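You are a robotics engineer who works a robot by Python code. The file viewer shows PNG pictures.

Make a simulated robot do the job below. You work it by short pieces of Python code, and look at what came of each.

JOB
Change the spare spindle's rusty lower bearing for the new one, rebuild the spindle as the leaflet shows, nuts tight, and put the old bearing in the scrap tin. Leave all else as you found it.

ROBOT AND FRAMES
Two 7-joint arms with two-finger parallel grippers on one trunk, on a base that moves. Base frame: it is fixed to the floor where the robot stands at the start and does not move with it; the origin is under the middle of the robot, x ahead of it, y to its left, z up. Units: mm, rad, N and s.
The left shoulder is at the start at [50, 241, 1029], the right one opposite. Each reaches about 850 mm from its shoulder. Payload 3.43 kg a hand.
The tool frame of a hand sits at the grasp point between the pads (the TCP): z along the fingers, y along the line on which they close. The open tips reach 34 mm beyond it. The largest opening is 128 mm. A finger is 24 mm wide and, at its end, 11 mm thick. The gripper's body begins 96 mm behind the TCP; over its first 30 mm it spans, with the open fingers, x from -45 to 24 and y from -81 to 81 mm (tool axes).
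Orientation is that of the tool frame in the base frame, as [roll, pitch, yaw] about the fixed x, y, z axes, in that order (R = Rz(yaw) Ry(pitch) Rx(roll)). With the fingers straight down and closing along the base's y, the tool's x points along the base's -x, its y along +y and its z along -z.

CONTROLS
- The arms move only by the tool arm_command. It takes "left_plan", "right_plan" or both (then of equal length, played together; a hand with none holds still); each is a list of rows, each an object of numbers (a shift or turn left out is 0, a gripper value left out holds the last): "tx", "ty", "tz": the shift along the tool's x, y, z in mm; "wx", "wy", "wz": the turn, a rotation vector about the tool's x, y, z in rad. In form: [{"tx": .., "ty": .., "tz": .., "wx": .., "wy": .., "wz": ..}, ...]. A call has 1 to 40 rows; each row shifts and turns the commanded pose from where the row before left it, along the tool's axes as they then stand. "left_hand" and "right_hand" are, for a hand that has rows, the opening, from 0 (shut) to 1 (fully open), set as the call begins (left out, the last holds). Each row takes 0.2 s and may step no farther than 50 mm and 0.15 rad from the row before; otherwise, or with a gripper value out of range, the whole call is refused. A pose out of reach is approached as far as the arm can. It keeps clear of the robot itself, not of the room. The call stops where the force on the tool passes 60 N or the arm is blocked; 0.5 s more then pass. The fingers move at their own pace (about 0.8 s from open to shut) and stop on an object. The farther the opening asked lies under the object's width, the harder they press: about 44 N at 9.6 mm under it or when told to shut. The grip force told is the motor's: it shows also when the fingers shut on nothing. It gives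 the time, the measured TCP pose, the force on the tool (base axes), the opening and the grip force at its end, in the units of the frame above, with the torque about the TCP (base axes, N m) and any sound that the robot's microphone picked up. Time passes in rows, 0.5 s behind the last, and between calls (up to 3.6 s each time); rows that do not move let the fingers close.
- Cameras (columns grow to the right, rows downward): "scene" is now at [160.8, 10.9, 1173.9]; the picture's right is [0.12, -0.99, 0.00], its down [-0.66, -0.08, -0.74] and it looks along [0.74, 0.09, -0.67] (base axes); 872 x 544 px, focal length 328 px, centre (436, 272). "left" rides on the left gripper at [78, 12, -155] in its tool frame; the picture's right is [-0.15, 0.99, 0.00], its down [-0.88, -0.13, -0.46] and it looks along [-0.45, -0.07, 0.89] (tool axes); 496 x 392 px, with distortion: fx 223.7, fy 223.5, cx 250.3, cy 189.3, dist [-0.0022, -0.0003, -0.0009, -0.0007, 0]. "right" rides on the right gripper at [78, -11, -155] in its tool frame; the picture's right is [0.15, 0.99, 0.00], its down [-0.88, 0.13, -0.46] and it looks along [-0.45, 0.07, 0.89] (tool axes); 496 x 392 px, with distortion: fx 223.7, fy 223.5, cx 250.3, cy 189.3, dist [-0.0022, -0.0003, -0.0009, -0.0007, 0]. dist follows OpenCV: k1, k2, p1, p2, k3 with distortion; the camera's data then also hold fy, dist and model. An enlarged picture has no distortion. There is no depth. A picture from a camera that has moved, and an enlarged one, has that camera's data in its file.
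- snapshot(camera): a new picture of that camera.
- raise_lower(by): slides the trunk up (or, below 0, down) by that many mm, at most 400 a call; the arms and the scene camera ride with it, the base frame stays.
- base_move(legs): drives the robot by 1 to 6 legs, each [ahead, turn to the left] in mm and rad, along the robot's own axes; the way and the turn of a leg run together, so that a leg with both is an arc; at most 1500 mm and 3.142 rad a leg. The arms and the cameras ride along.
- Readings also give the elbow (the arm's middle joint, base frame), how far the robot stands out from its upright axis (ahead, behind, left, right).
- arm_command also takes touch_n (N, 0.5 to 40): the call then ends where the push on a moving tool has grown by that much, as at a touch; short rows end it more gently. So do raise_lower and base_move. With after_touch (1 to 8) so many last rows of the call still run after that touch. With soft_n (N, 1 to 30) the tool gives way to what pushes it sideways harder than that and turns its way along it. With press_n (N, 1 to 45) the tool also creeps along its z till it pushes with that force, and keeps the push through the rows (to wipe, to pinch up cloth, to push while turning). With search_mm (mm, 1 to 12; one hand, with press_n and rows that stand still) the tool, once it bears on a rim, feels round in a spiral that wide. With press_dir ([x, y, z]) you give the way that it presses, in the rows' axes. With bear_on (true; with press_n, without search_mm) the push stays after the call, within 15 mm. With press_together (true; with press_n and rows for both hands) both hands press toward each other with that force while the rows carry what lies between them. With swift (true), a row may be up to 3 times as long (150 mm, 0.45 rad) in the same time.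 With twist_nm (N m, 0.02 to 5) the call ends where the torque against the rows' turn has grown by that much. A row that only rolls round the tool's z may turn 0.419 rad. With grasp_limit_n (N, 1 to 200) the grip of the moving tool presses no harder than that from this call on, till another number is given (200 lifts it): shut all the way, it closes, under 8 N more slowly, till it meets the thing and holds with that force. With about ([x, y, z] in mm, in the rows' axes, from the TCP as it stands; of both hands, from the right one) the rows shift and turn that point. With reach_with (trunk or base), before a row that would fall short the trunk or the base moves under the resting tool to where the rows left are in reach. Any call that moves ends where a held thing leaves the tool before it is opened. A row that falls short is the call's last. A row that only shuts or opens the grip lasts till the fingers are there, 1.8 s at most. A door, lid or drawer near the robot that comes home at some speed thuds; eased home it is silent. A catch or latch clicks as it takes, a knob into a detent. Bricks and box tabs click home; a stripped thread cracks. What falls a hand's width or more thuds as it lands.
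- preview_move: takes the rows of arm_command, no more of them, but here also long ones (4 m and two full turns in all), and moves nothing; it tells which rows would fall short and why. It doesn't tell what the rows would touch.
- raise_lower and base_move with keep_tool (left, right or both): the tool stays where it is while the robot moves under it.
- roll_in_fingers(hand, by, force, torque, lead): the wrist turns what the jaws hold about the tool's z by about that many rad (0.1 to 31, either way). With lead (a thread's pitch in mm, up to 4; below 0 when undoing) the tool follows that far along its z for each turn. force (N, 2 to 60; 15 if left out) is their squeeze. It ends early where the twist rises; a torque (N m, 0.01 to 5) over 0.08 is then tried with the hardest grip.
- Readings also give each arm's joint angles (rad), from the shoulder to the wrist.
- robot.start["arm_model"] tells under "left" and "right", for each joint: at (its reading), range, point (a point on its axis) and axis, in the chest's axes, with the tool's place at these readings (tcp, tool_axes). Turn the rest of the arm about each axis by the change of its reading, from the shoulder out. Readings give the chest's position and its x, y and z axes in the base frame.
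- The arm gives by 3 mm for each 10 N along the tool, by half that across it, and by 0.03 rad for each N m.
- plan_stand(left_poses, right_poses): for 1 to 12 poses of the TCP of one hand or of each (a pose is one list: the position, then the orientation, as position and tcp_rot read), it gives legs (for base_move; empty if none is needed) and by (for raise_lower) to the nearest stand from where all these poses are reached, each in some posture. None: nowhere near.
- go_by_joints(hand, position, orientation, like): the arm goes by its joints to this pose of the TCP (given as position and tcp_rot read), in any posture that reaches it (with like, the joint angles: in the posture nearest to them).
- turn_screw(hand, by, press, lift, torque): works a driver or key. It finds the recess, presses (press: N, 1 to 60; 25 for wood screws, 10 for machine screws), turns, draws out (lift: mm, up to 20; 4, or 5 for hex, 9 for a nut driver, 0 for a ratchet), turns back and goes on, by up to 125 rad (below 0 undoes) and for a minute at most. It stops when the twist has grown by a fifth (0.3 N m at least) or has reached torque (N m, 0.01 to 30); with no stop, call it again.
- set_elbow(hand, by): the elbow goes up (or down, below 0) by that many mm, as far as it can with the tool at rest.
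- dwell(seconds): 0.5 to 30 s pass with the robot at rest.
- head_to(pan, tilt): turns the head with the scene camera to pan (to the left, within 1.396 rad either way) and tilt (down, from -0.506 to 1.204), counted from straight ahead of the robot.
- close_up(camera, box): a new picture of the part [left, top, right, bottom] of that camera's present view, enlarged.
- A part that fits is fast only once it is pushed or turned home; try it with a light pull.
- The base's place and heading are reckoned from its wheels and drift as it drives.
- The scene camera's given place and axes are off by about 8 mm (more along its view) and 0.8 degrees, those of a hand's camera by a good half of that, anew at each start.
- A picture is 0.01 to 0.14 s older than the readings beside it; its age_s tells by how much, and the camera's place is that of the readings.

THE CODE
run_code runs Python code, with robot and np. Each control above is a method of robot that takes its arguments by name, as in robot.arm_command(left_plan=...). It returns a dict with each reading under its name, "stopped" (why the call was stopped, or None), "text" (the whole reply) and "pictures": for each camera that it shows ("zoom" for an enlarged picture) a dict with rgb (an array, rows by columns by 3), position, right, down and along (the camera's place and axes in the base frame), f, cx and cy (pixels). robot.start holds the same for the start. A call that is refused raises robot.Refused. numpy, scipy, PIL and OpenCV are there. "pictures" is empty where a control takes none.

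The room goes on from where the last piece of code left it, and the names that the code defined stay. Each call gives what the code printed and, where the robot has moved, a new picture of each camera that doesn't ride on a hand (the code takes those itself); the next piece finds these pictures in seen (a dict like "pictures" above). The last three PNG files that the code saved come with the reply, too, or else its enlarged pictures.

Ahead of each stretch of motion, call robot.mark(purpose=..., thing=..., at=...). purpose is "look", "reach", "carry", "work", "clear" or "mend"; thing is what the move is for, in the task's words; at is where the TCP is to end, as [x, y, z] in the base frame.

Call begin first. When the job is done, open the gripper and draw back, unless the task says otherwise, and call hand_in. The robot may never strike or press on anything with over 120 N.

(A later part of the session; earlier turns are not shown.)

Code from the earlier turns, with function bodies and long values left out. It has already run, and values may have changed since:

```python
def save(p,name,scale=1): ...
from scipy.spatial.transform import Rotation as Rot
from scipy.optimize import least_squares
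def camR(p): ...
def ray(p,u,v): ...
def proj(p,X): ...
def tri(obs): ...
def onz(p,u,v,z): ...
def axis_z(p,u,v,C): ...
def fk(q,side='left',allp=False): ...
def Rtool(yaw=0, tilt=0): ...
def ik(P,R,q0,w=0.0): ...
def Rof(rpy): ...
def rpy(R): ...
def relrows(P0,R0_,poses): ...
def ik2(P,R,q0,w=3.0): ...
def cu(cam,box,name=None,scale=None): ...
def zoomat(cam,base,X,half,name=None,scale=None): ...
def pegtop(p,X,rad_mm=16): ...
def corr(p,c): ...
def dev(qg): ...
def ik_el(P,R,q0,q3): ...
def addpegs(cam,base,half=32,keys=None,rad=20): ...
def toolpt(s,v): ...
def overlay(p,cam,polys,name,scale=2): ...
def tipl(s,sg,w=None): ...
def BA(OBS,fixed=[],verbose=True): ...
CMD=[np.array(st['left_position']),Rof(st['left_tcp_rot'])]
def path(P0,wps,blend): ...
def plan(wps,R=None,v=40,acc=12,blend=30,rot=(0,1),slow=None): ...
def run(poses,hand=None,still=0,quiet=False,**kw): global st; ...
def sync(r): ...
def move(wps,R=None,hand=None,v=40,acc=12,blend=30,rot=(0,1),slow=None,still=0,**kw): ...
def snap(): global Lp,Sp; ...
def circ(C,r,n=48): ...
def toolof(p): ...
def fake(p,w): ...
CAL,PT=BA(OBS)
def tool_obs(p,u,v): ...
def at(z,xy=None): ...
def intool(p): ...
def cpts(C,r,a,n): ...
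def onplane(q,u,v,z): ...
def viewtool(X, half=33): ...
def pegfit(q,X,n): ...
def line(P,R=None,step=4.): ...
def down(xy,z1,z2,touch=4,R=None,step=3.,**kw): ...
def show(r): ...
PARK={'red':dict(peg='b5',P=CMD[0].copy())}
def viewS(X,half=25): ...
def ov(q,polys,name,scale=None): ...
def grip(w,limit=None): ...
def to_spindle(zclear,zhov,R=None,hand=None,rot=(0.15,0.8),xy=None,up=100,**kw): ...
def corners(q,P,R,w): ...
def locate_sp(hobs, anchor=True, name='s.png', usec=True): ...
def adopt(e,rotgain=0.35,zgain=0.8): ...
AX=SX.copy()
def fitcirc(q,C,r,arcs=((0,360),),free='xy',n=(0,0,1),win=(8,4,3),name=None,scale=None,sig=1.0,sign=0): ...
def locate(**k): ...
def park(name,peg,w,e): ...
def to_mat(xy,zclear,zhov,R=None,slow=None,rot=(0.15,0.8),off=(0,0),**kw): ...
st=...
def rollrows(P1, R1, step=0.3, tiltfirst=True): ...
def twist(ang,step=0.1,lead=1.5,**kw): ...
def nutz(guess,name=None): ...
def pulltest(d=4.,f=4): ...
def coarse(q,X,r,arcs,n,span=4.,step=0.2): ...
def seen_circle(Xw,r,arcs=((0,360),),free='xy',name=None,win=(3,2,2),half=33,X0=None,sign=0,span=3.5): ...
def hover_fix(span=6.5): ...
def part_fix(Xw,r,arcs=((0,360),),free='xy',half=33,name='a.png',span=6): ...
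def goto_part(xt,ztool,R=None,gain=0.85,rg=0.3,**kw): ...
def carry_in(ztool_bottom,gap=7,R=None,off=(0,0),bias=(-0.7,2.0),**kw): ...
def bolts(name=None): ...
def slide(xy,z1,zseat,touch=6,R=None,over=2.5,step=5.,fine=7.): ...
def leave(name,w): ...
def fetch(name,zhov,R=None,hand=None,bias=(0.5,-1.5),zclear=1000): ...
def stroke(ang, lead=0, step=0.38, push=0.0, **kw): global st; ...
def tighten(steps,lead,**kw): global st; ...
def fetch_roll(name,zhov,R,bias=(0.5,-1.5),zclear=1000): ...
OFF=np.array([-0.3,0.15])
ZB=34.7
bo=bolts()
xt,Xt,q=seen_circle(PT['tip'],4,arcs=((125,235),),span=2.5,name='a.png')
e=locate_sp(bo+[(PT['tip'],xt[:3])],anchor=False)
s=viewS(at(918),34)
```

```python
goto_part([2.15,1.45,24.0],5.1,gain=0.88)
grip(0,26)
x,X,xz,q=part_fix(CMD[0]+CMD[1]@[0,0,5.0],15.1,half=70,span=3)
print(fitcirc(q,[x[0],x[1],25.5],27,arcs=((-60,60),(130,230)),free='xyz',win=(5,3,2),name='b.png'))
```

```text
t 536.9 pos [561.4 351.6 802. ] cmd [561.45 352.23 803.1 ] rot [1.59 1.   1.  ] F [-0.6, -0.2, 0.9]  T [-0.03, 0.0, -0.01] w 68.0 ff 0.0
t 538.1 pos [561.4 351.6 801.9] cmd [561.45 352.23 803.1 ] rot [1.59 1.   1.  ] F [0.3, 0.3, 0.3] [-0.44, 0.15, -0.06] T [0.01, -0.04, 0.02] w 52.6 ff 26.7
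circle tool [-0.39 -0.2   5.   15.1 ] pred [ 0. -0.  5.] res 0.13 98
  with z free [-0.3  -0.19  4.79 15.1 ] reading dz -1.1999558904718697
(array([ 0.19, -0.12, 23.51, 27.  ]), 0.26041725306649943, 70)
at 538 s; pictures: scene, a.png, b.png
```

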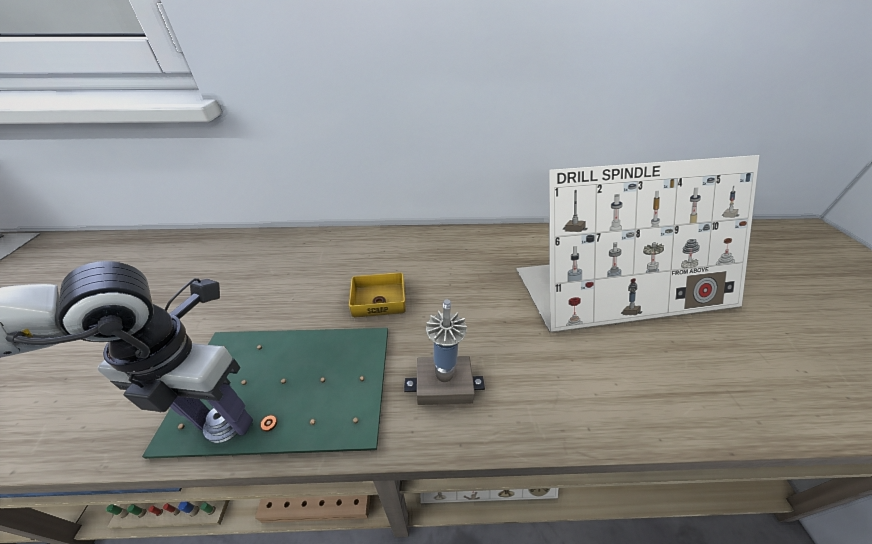

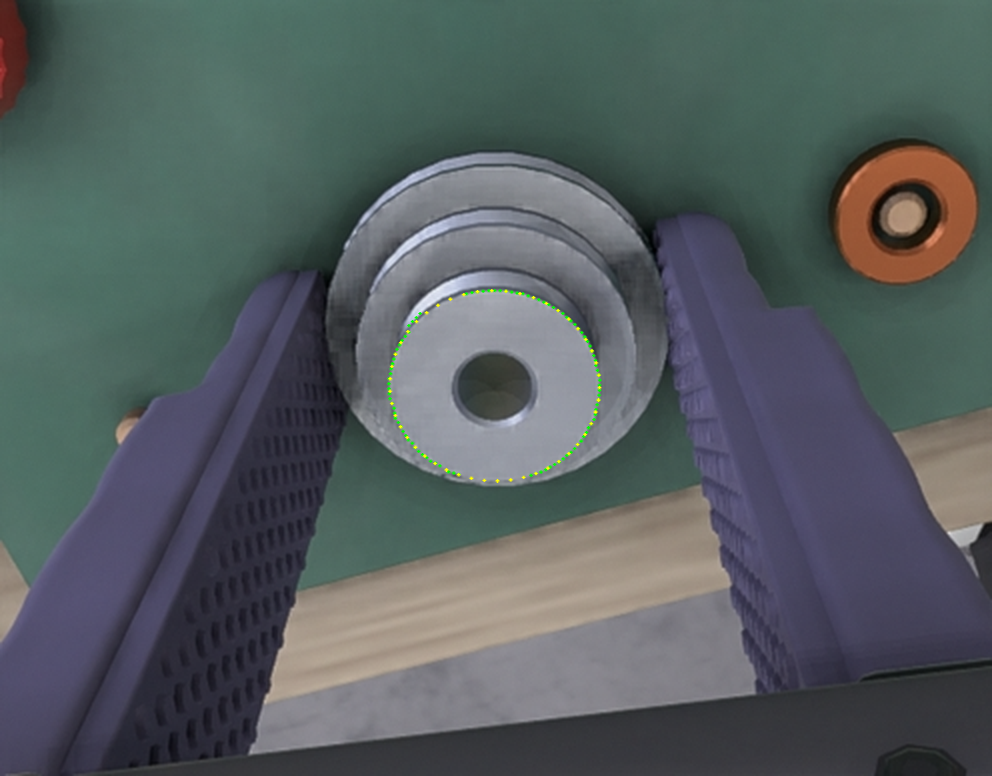

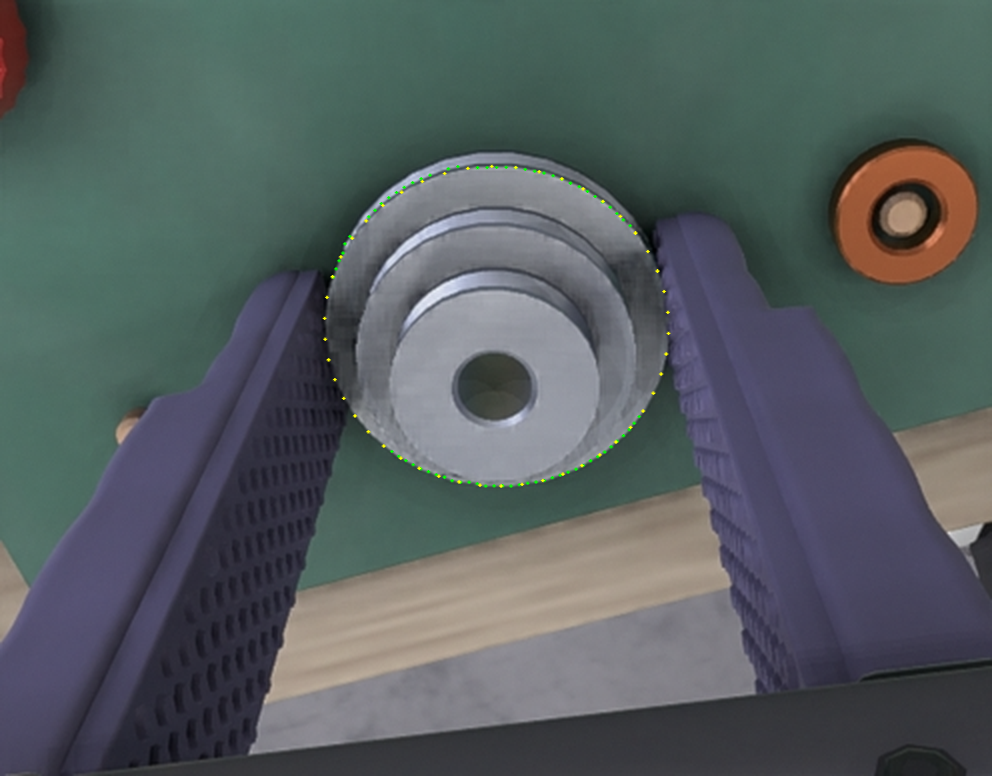

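```python
z=robot.close_up(camera='scene',box=[590,222,745,285])['pictures']['zoom']; save(z,'a.png',1.6)
z=robot.close_up(camera='scene',box=[548,262,750,335])['pictures']['zoom']; save(z,'b.png',1.6)
z=robot.close_up(camera='scene',box=[548,168,758,240])['pictures']['zoom']; save(z,'c.png',1.6)
```

```text
at 538 s; pictures: a.png, b.png, c.png
```

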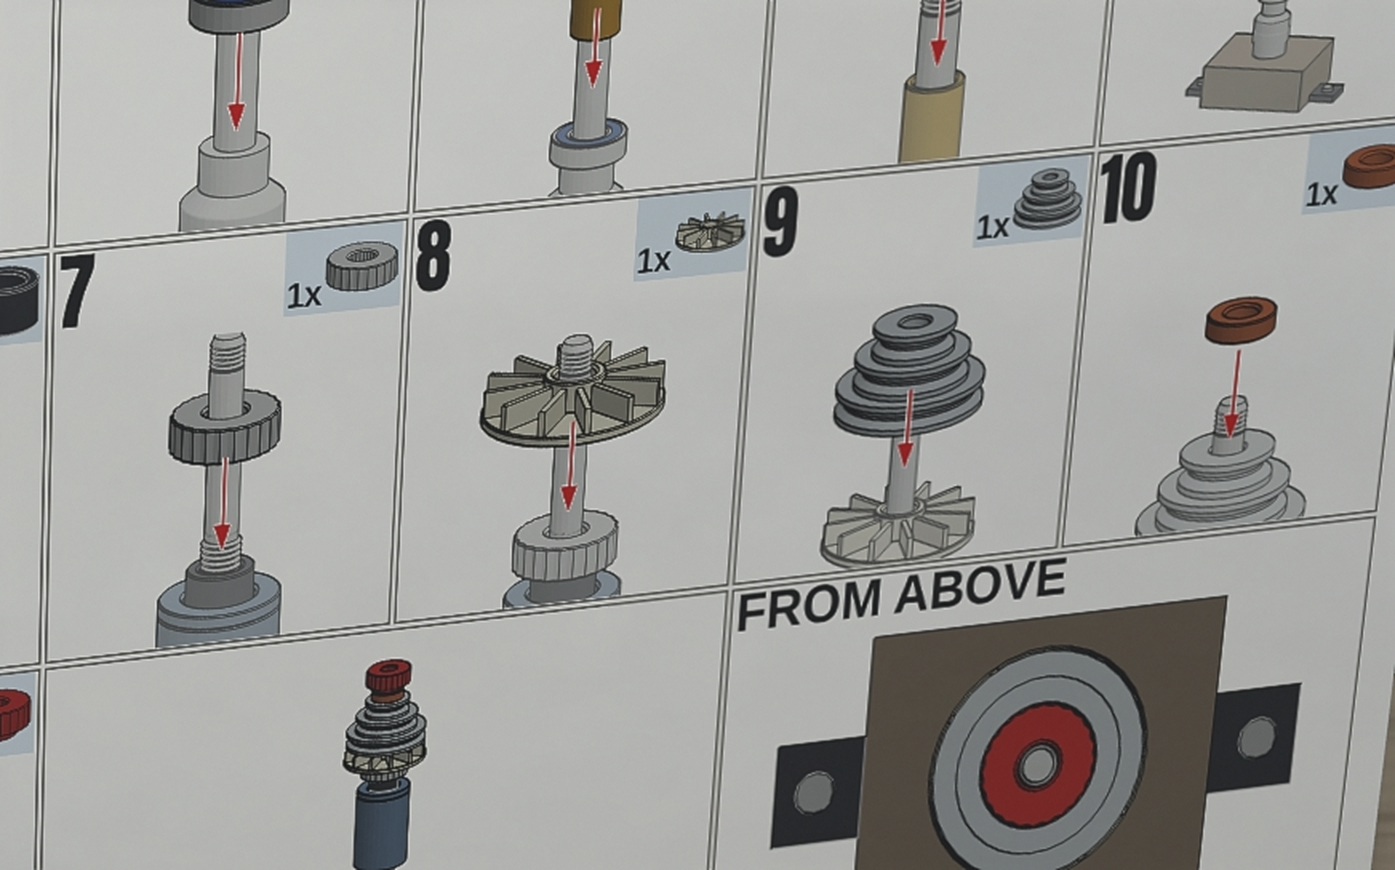

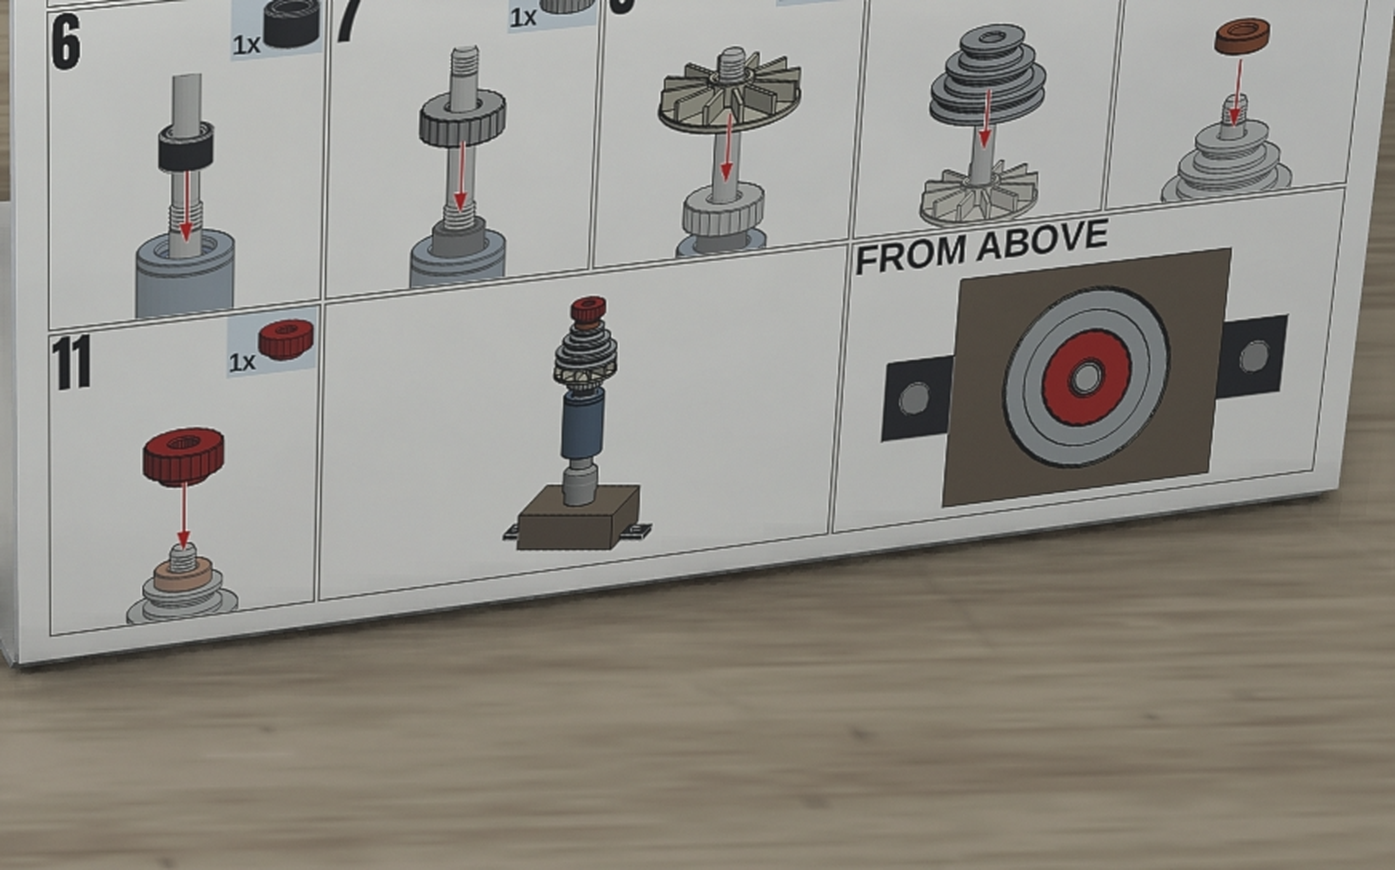

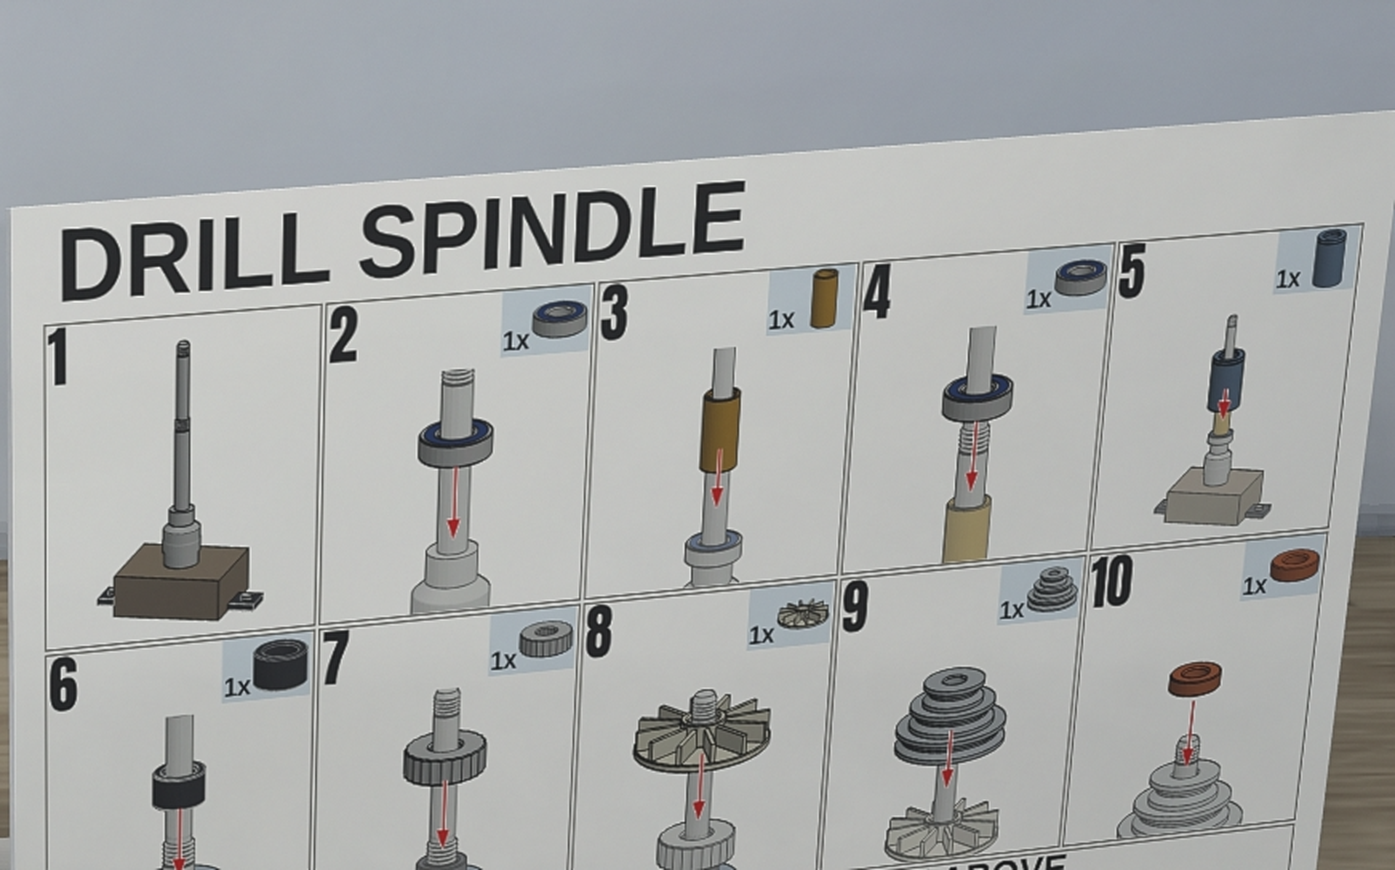

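```python
OFF=np.array([-0.3,0.1]); ZB=34.9
robot.mark(purpose='carry',thing='pulley',at=at(953.2).tolist())
carry_in(ZB,gap=7,off=OFF,bias=(-0.3,1.7))
snap(); bo=bolts(); e=locate_sp(bo,anchor=False)
x,X,xz,q=part_fix(CMD[0]+CMD[1]@[0,0,5.0],15.1,half=70,span=3,name='b.png')
s=viewS(at(970),34); Ptip=CMD[0]+e
print('scene top',fitcirc(s,at(Ptip[2]-4.9,Ptip[:2]+OFF),15.1,free='xy',win=(7,3,2),name='c.png'), 'pred',Ptip[:2]+OFF)
```

```text
t 541.5 pos [ 671.6   29.4 1003.5] cmd [ 670.45   31.7  1004.7 ] rot [1.59 1.   1.  ] F [-1.0, 0.0, -1.0]  T [0.02, 0.0, 0.02] w 52.6 ff 26.2
boltL [-10.88 -56.96 238.59   4.5 ] pred [ -9.39 -56.68 238.59] 0.26 120
boltR [  6.08  56.88 238.59   4.36] pred [  7.9   56.66 238.59] 0.25 119
tip err [ 1.1  -0.15 -2.14] res [ -0.49   0.47   0.42  -0.59 -14.74  -3.16  13.05   1.12]
circle tool [-0.32 -0.17  5.   15.1 ] pred [-0. -0.  5.] res 0.24 94
  with z free [-0.26 -0.15  4.84 15.1 ] reading dz -1.1999999999999318
scene top (array([672.53,  29.77, 997.66,  15.1 ]), 0.23278493118444232, 119) pred [671.55  29.95]
at 542 s; pictures: scene, s.png, b.png, c.png
```

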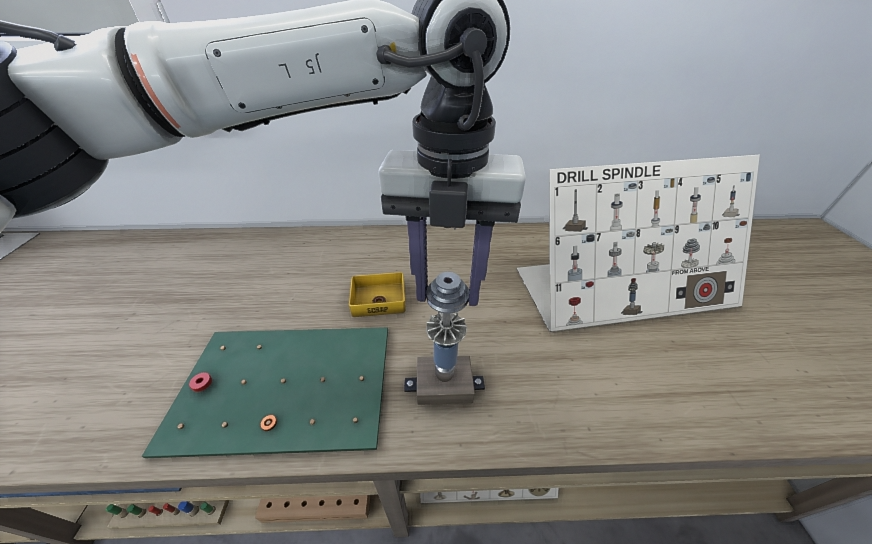

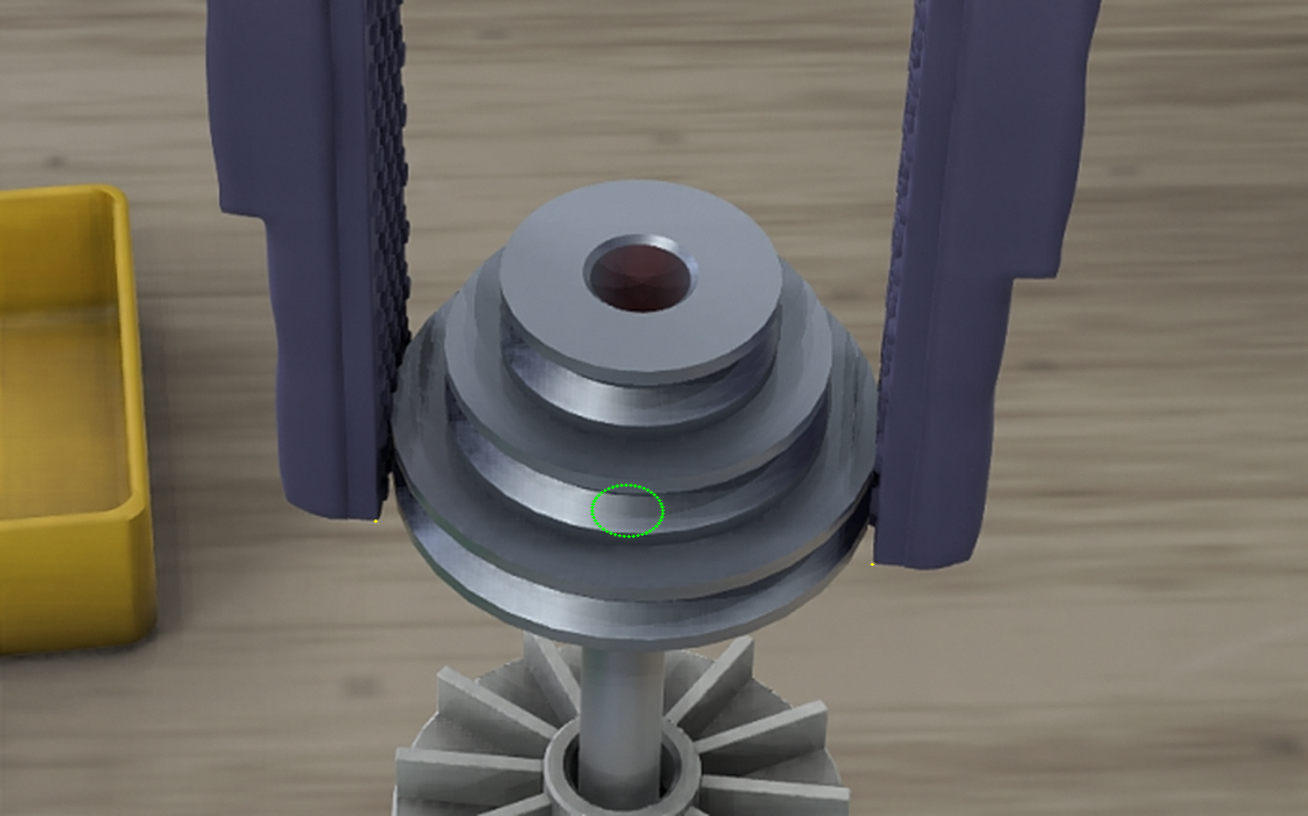

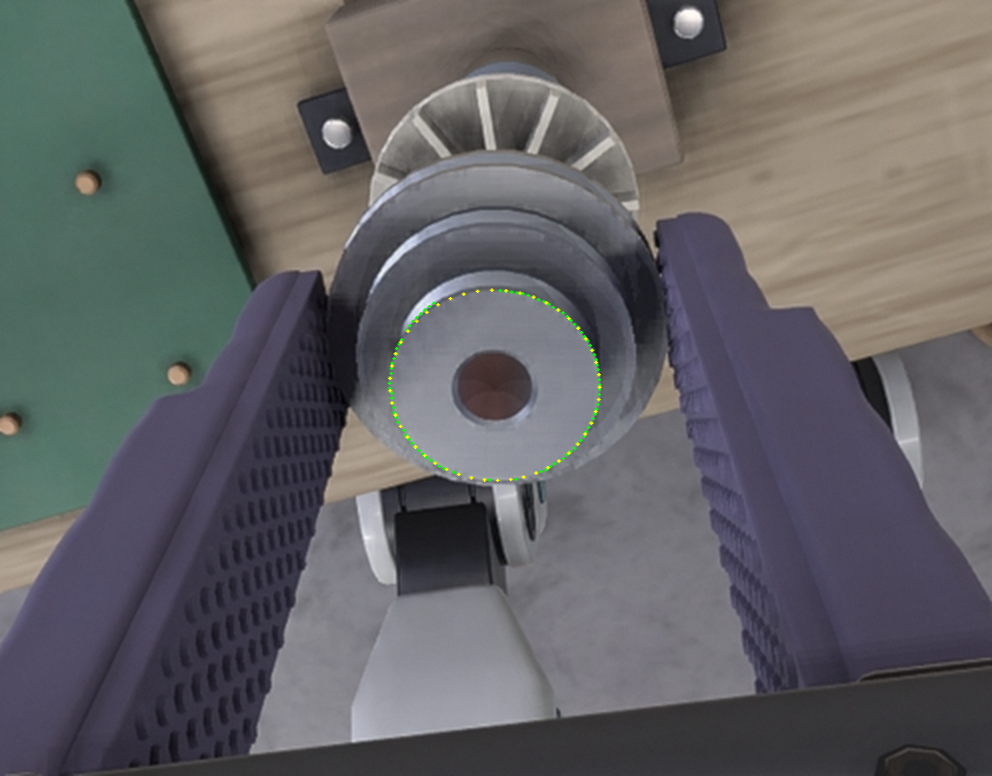

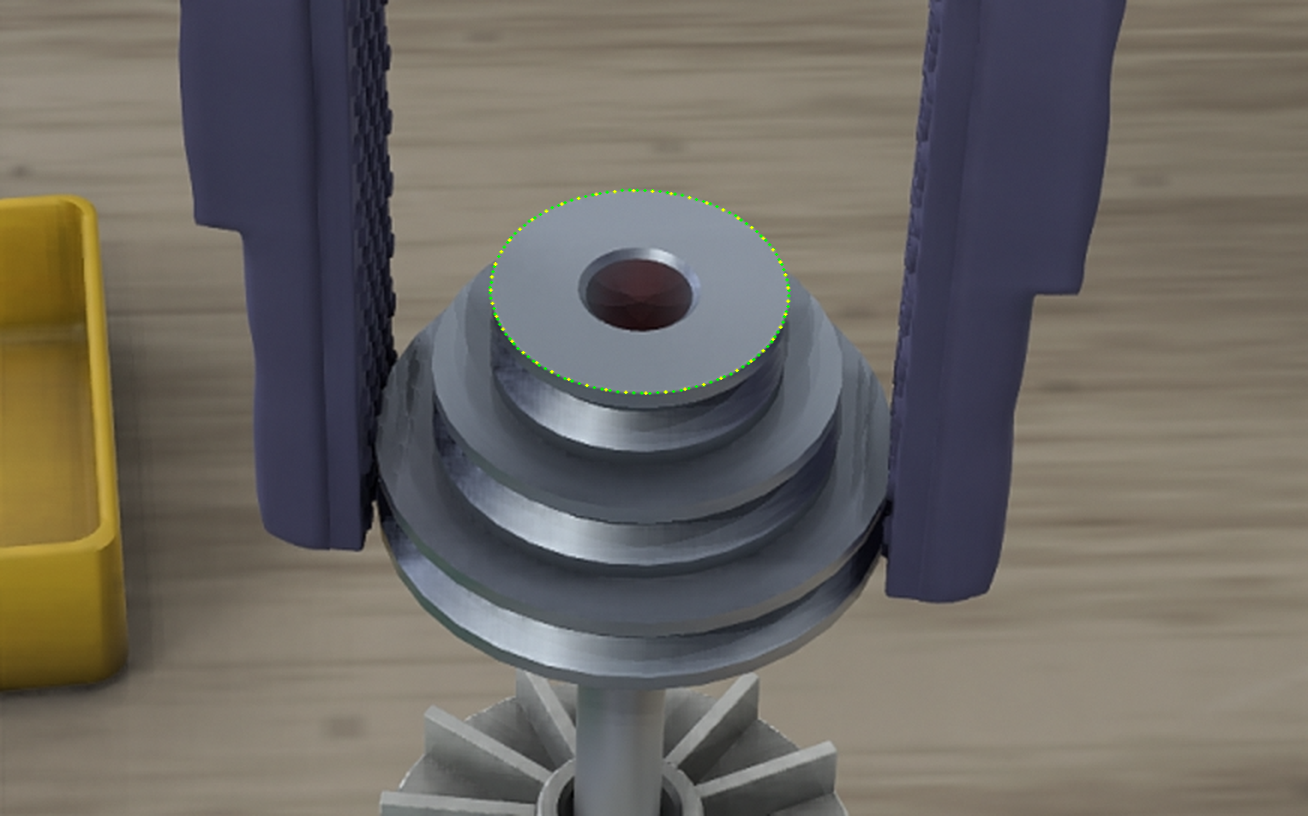

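```python
def locate2(hobs,sobs):
    # hobs: (world point, tool point seen by the hand camera); sobs: (tool point, scene picture, world point as fitted there)
    Pm=np.array(st['left_position']); P0=(CMD[0]+Pm)/2; Rm=Rof(st['left_tcp_rot']); R0=Rot.from_rotvec(0.6*Rot.from_matrix(Rm@CMD[1].T).as_rotvec()).as_matrix()@CMD[1]
    qt=intool(Lp); tip=np.array([0,0,34.])
    def pose(x): R=Rot.from_rotvec(x[3:]/1000).as_matrix()@R0; return P0+R0@tip+x[:3]-R@tip,R
    def f(x):
        P,R=pose(x); res=list(x[:3]/1.2)+list(x[3:]/2.)
        for Xw,Xt in hobs: res+=list((proj(qt,R.T@(Xw-P))-proj(qt,Xt))*np.linalg.norm(Xt-qt['position'])/qt['f']/0.15)
        for t,q,Xw in sobs: X=P+R@t; res+=list((proj(q,X)-proj(q,Xw))*np.linalg.norm(X-q['position'])/q['f']/0.25)
        return res
    s=least_squares(f,np.zeros(6),loss='soft_l1',f_scale=2); P,R=pose(s.x); e=P+R@tip-(CMD[0]+CMD[1]@tip)
    print('tip err',e,'tilt mrad',1000*Rot.from_matrix(R@CMD[1].T).as_rotvec(),'res',s.fun[6:]); return e
xs=fitcirc(s,at(997.7,[672.5,29.8]),15.1,free='xy',win=(3,2))[0][:3]
e=locate2(bo,[(x,s,xs)])
e0=locate2(bo,[])
# cross-check with the fan's far rim (its disc top at about 908)
xf,Xf,qf=seen_circle(at(907.2,[670.45,29.75]),28,arcs=((-55,55),),half=45,span=3,name='a.png')
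```

```text
tip err [ 1.4  -0.36 -1.41] tilt mrad [1.77 0.11 2.11] res [ 0.27  0.31 -0.36 -0.41 -0.16 -0.02]
tip err [ 1.41 -0.23 -1.38] tilt mrad [1.2  0.11 2.18] res [ 0.32  0.32 -0.33 -0.43]
circle tool [-1.57 -0.03 97.5  28.  ] pred [-0.3   0.25 97.5 ] res 0.25 37
at 542 s; pictures: a.png
```

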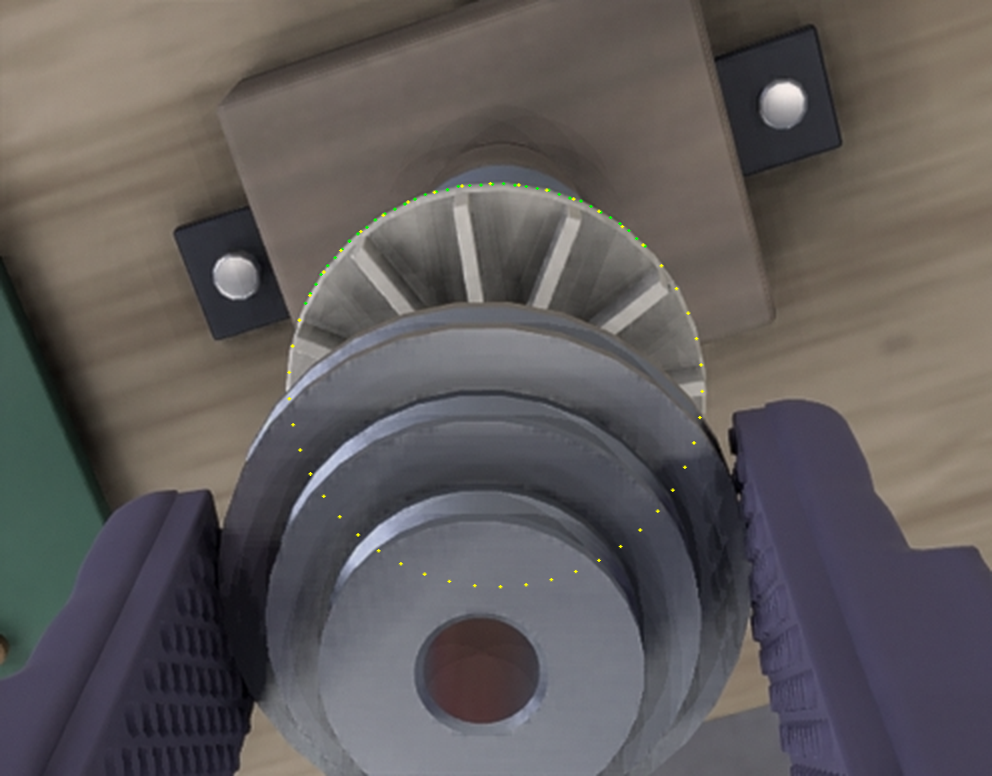

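```python
adopt(np.array([1.15,-0.33,-1.3]),0.3,0.9)
slide(AX-OFF+[0,-0.05],1000,953.2,touch=7,step=4.)
snap()
s=viewS(at(940),34); ov(s,[circ(at(948.2),15.1)],'c.png')
print(fitcirc(s,at(948.2),15.1,arcs=((50,310),),free='yz',win=(7,3,2)))
```

```text
t 545.2 pos [669.9  31.3 954.2] cmd [670.75  29.95 950.7 ] rot [ 1.59 -3.    1.  ] F [0.4, 0.0, 4.1]  T [0.01, -0.04, 0.03] w 52.7 ff 26.2
(array([670.45,  30.59, 947.84,  15.1 ]), 0.015417462430900204, 87)
at 545 s; pictures: scene, c.png
```

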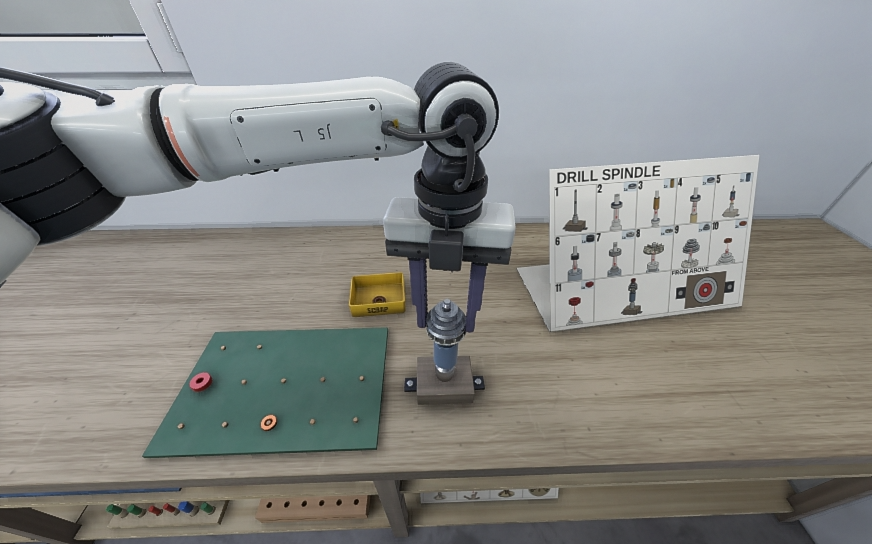

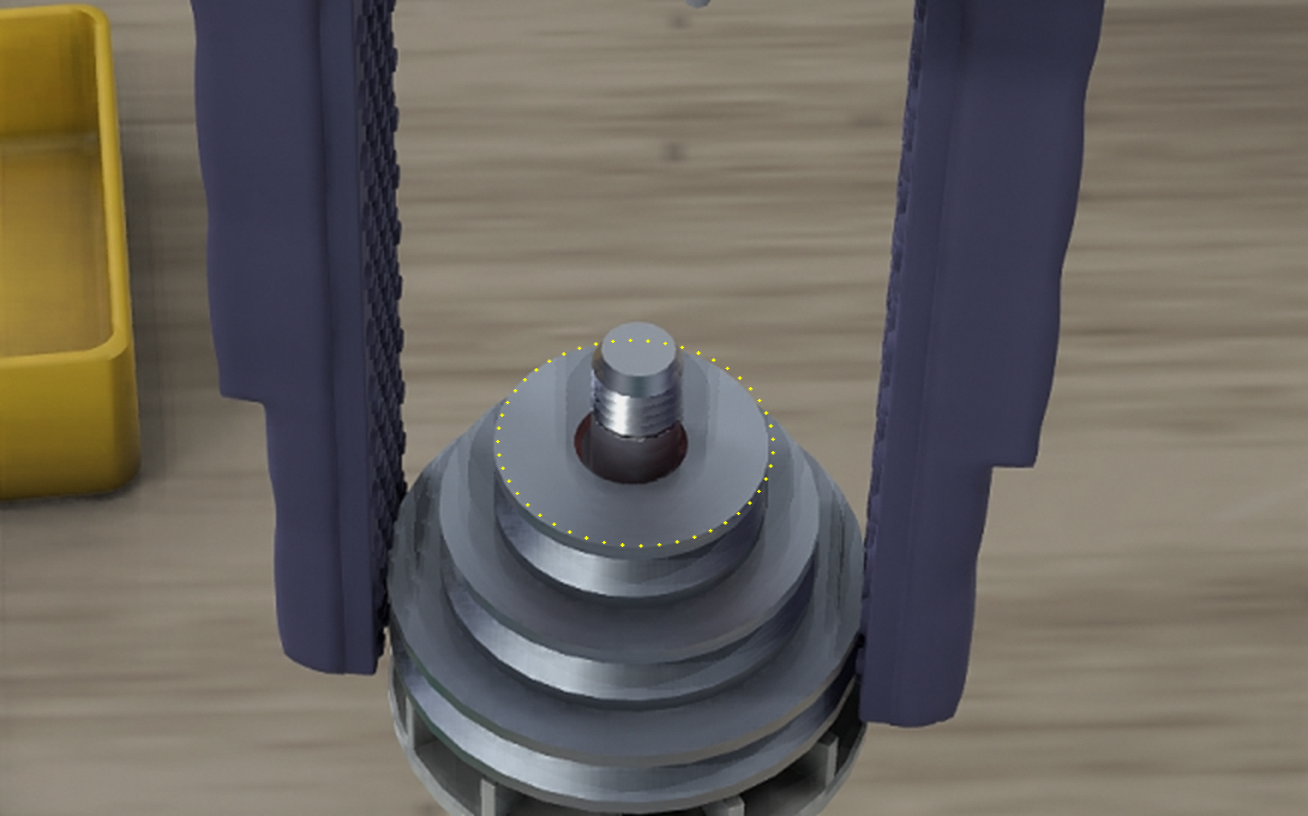

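```python
leave('pulley',66)
fetch('orange spacer',819)
x,X,xz,q=part_fix(at(773.1,PARK['orange spacer']['P'][:2]),11,half=36)
s=viewS(at(940),34); ov(s,[circ(at(948.2),15.1)],'c.png')
print(fitcirc(s,at(948.2),15.1,arcs=((50,310),),free='yz',win=(7,3,2)))
```

```text
t 546.4 pos [669.9  31.4 954.1] cmd [670.75  29.95 950.7 ] rot [1.59 1.   1.  ] F [-0.5, -0.1, -0.6] [-0.12, -0.22, 0.25] T [-0.01, 0.0, 0.0] w 66.7 ff 0.1
t 549.7 pos [566.3 288.4 819.6] cmd [569.28 286.87 819.  ] rot [1.59 1.   1.  ] F [-0.1, 0.5, 0.2]  T [-0.01, -0.02, -0.02] w 66.7 ff 0.0
circle tool [ 1.97  1.39 45.9  11.  ] pred [ 0.   0.  45.9] res 0.25 119
  with z free [ 1.75  1.32 46.56 11.  ] reading dz 0.6000000000000227
(array([670.45,  30.53, 947.88,  15.1 ]), 0.00608997324563797, 87)
at 550 s; pictures: scene, a.png, c.png
```

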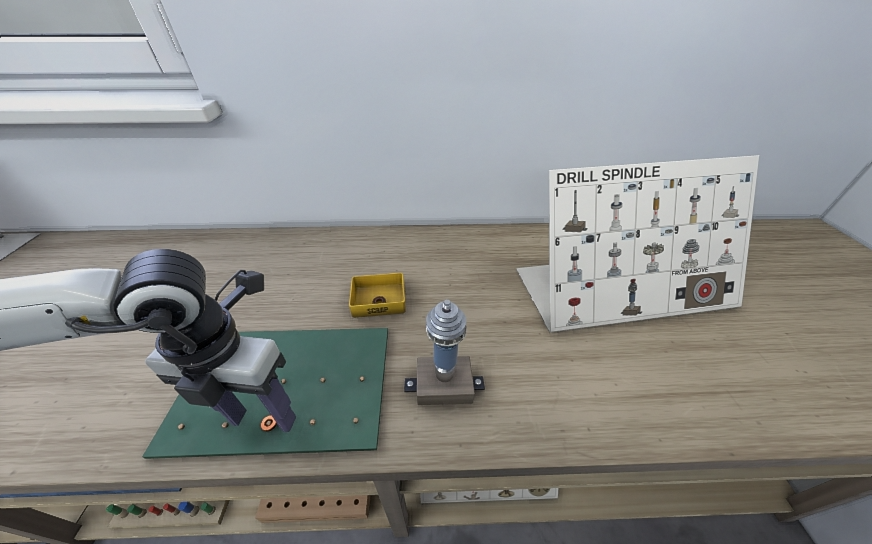

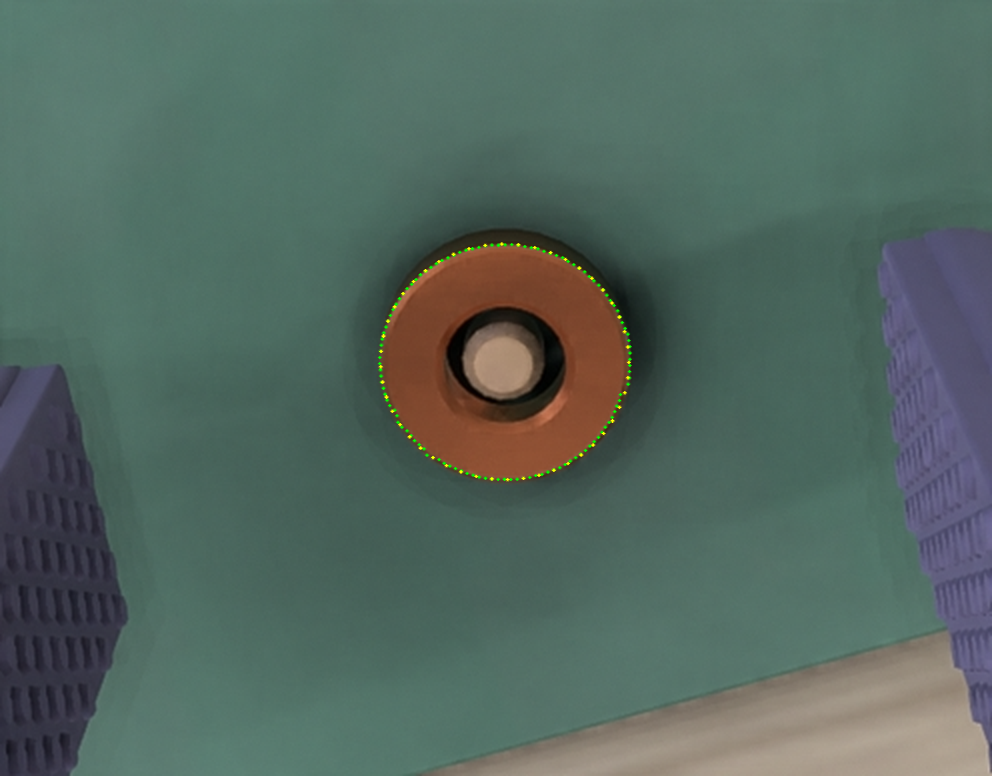

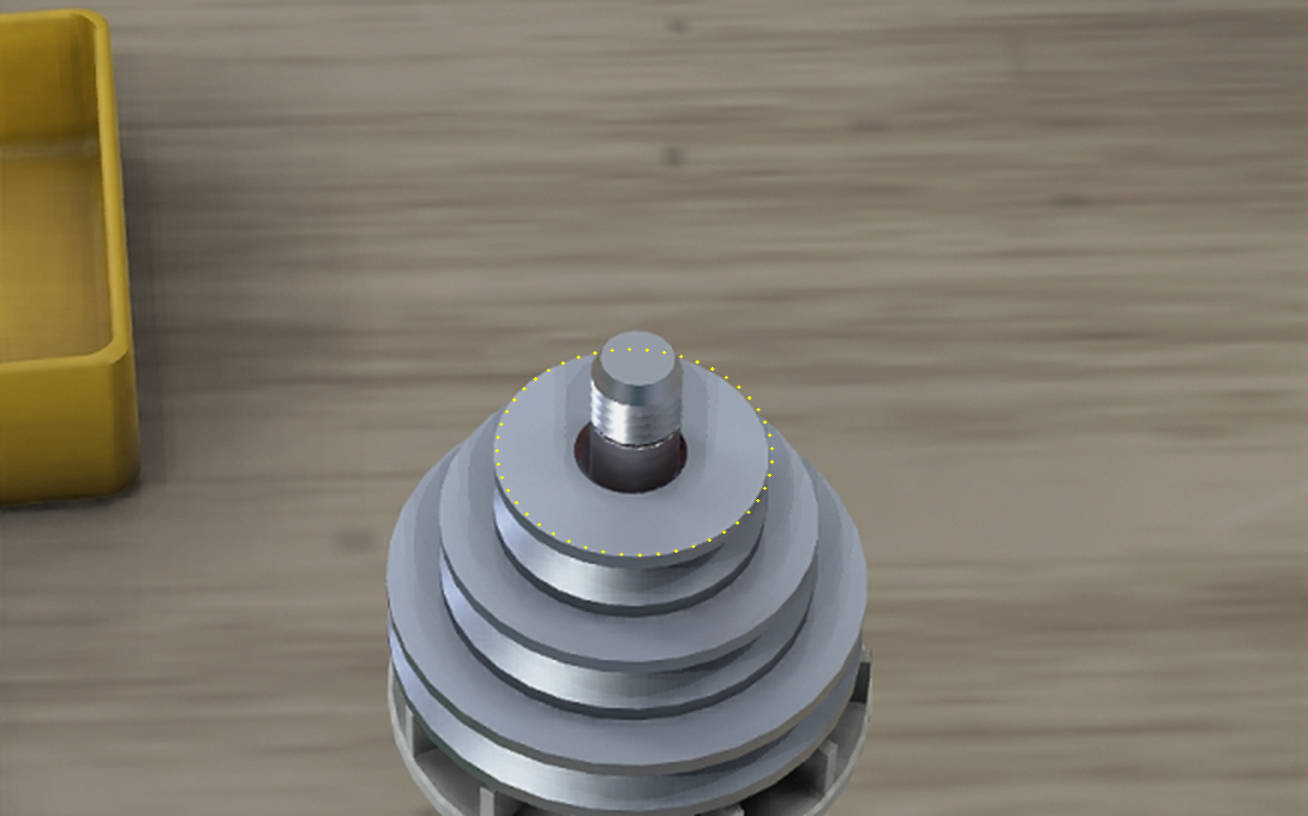

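```python
goto_part([1.8,1.33,46.4],29.2,hand=32,gain=0.82)
grip(0,22)
x,X,xz,q=part_fix(CMD[0]+CMD[1]@[0,0,29.2],11,arcs=((-55,55),(125,235)),span=3)
```

```text
t 550.8 pos [569.7 287.4 801.4] cmd [570.25 287.29 801.8 ] rot [1.59 3.   3.  ] F [0.2, 1.1, 1.0]  T [0.02, 0.01, 0.07] w 48.6 ff 0.0
t 552.1 pos [569.5 287.3 801.6] cmd [570.25 287.29 801.8 ] rot [-5.59  0.99  2.  ] F [0.7, 0.8, -0.4] [0.07, 0.0, 0.67] T [0.0, 0.0, 0.01] w 20.8 ff 18.7
circle tool [ 0.31 -0.06 29.2  11.  ] pred [-0.  -0.  29.2] res 0.48 70
  with z free [-0.18 -0.19 30.53 11.  ] reading dz -0.19903795683956105
at 552 s; pictures: scene, a.png
```

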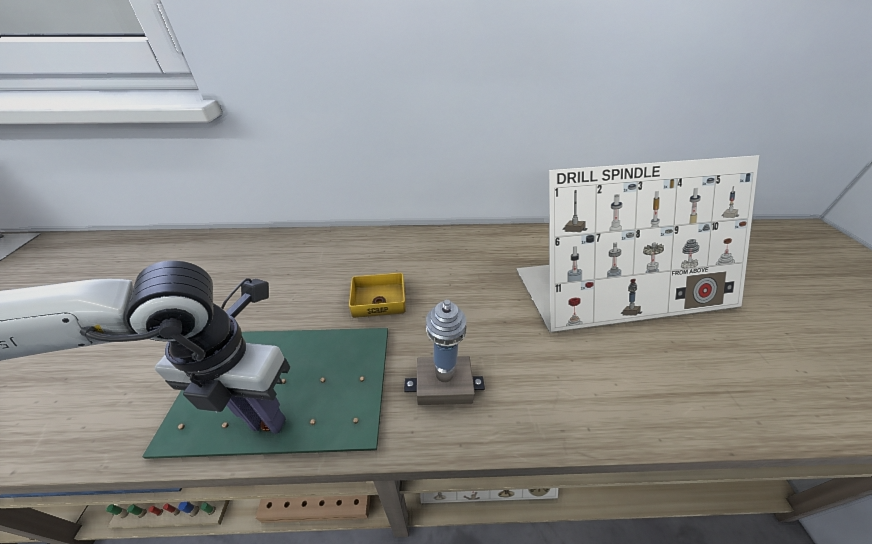

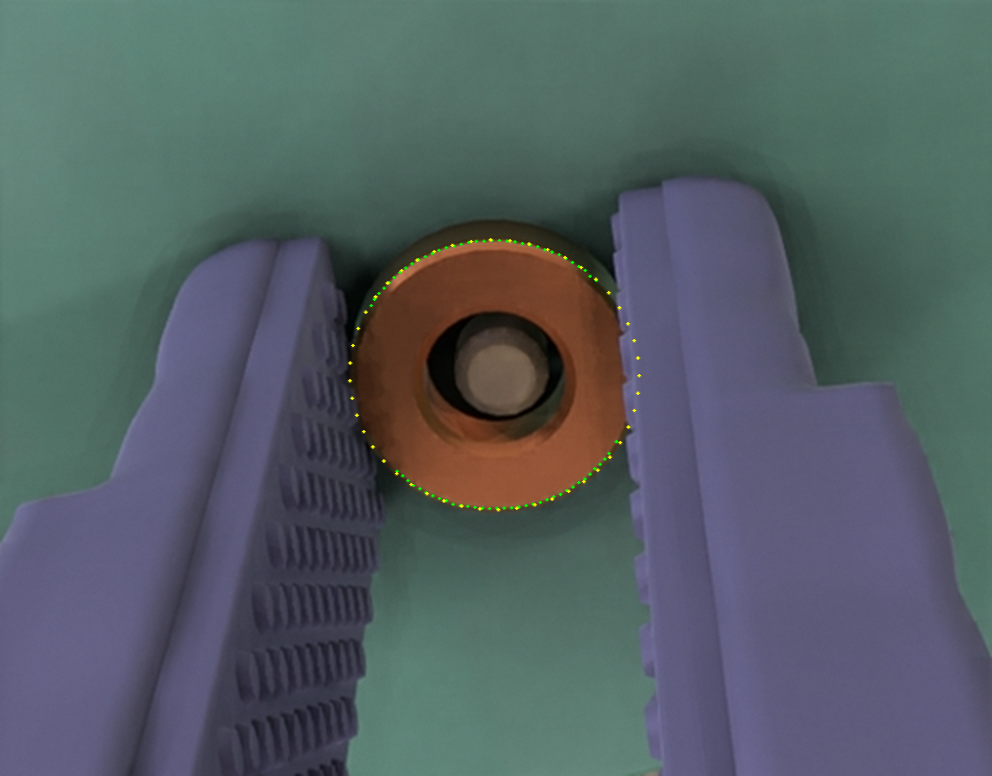

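```python
OFF=np.array([0.25,0.05]); ZB=35.0
robot.mark(purpose='carry',thing='orange spacer',at=at(983.2).tolist())
carry_in(ZB,gap=6.5,off=OFF,bias=(-0.4,1.7))
snap(); bo=bolts(); e=locate_sp(bo,anchor=False)
xt,Xt,q=seen_circle(PT['tip'],4,arcs=((125,235),),span=2.5,name='a.png')
x,X,xz,q=part_fix(CMD[0]+CMD[1]@[0,0,29.2],11,arcs=((-55,55),(125,235)),span=3,name='b.png')
```

```text
t 555.3 pos [ 667.4   31.  1006.2] cmd [ 669.8    31.75 1004.3 ] rot [-5.59  0.99  2.  ] F [-0.4, -0.1, -0.2]  T [0.0, -0.02, 0.04] w 20.8 ff 18.6
boltL [ -6.26 -57.77 238.19   4.48] pred [ -8.84 -56.63 238.19] 0.26 120
boltR [ 10.83  55.51 238.19   4.32] pred [  8.45  56.71 238.19] 0.25 120
tip err [-2.45 -0.17  0.09] res [-0.14  0.3   0.38 -0.37 -0.2  -0.02  0.8  -0.52]
circle tool [ 3.  -0.1 41.5  4. ] pred [ 0.25 -0.05 41.5 ] res 0.23 37
circle tool [ 0.22 -0.08 29.2  11.  ] pred [-0.   0.  29.2] res 0.25 74
  with z free [ 0.46 -0.03 28.57 11.  ] reading dz 1.900000000000091
at 555 s; pictures: scene, s.png, a.png, b.png
```

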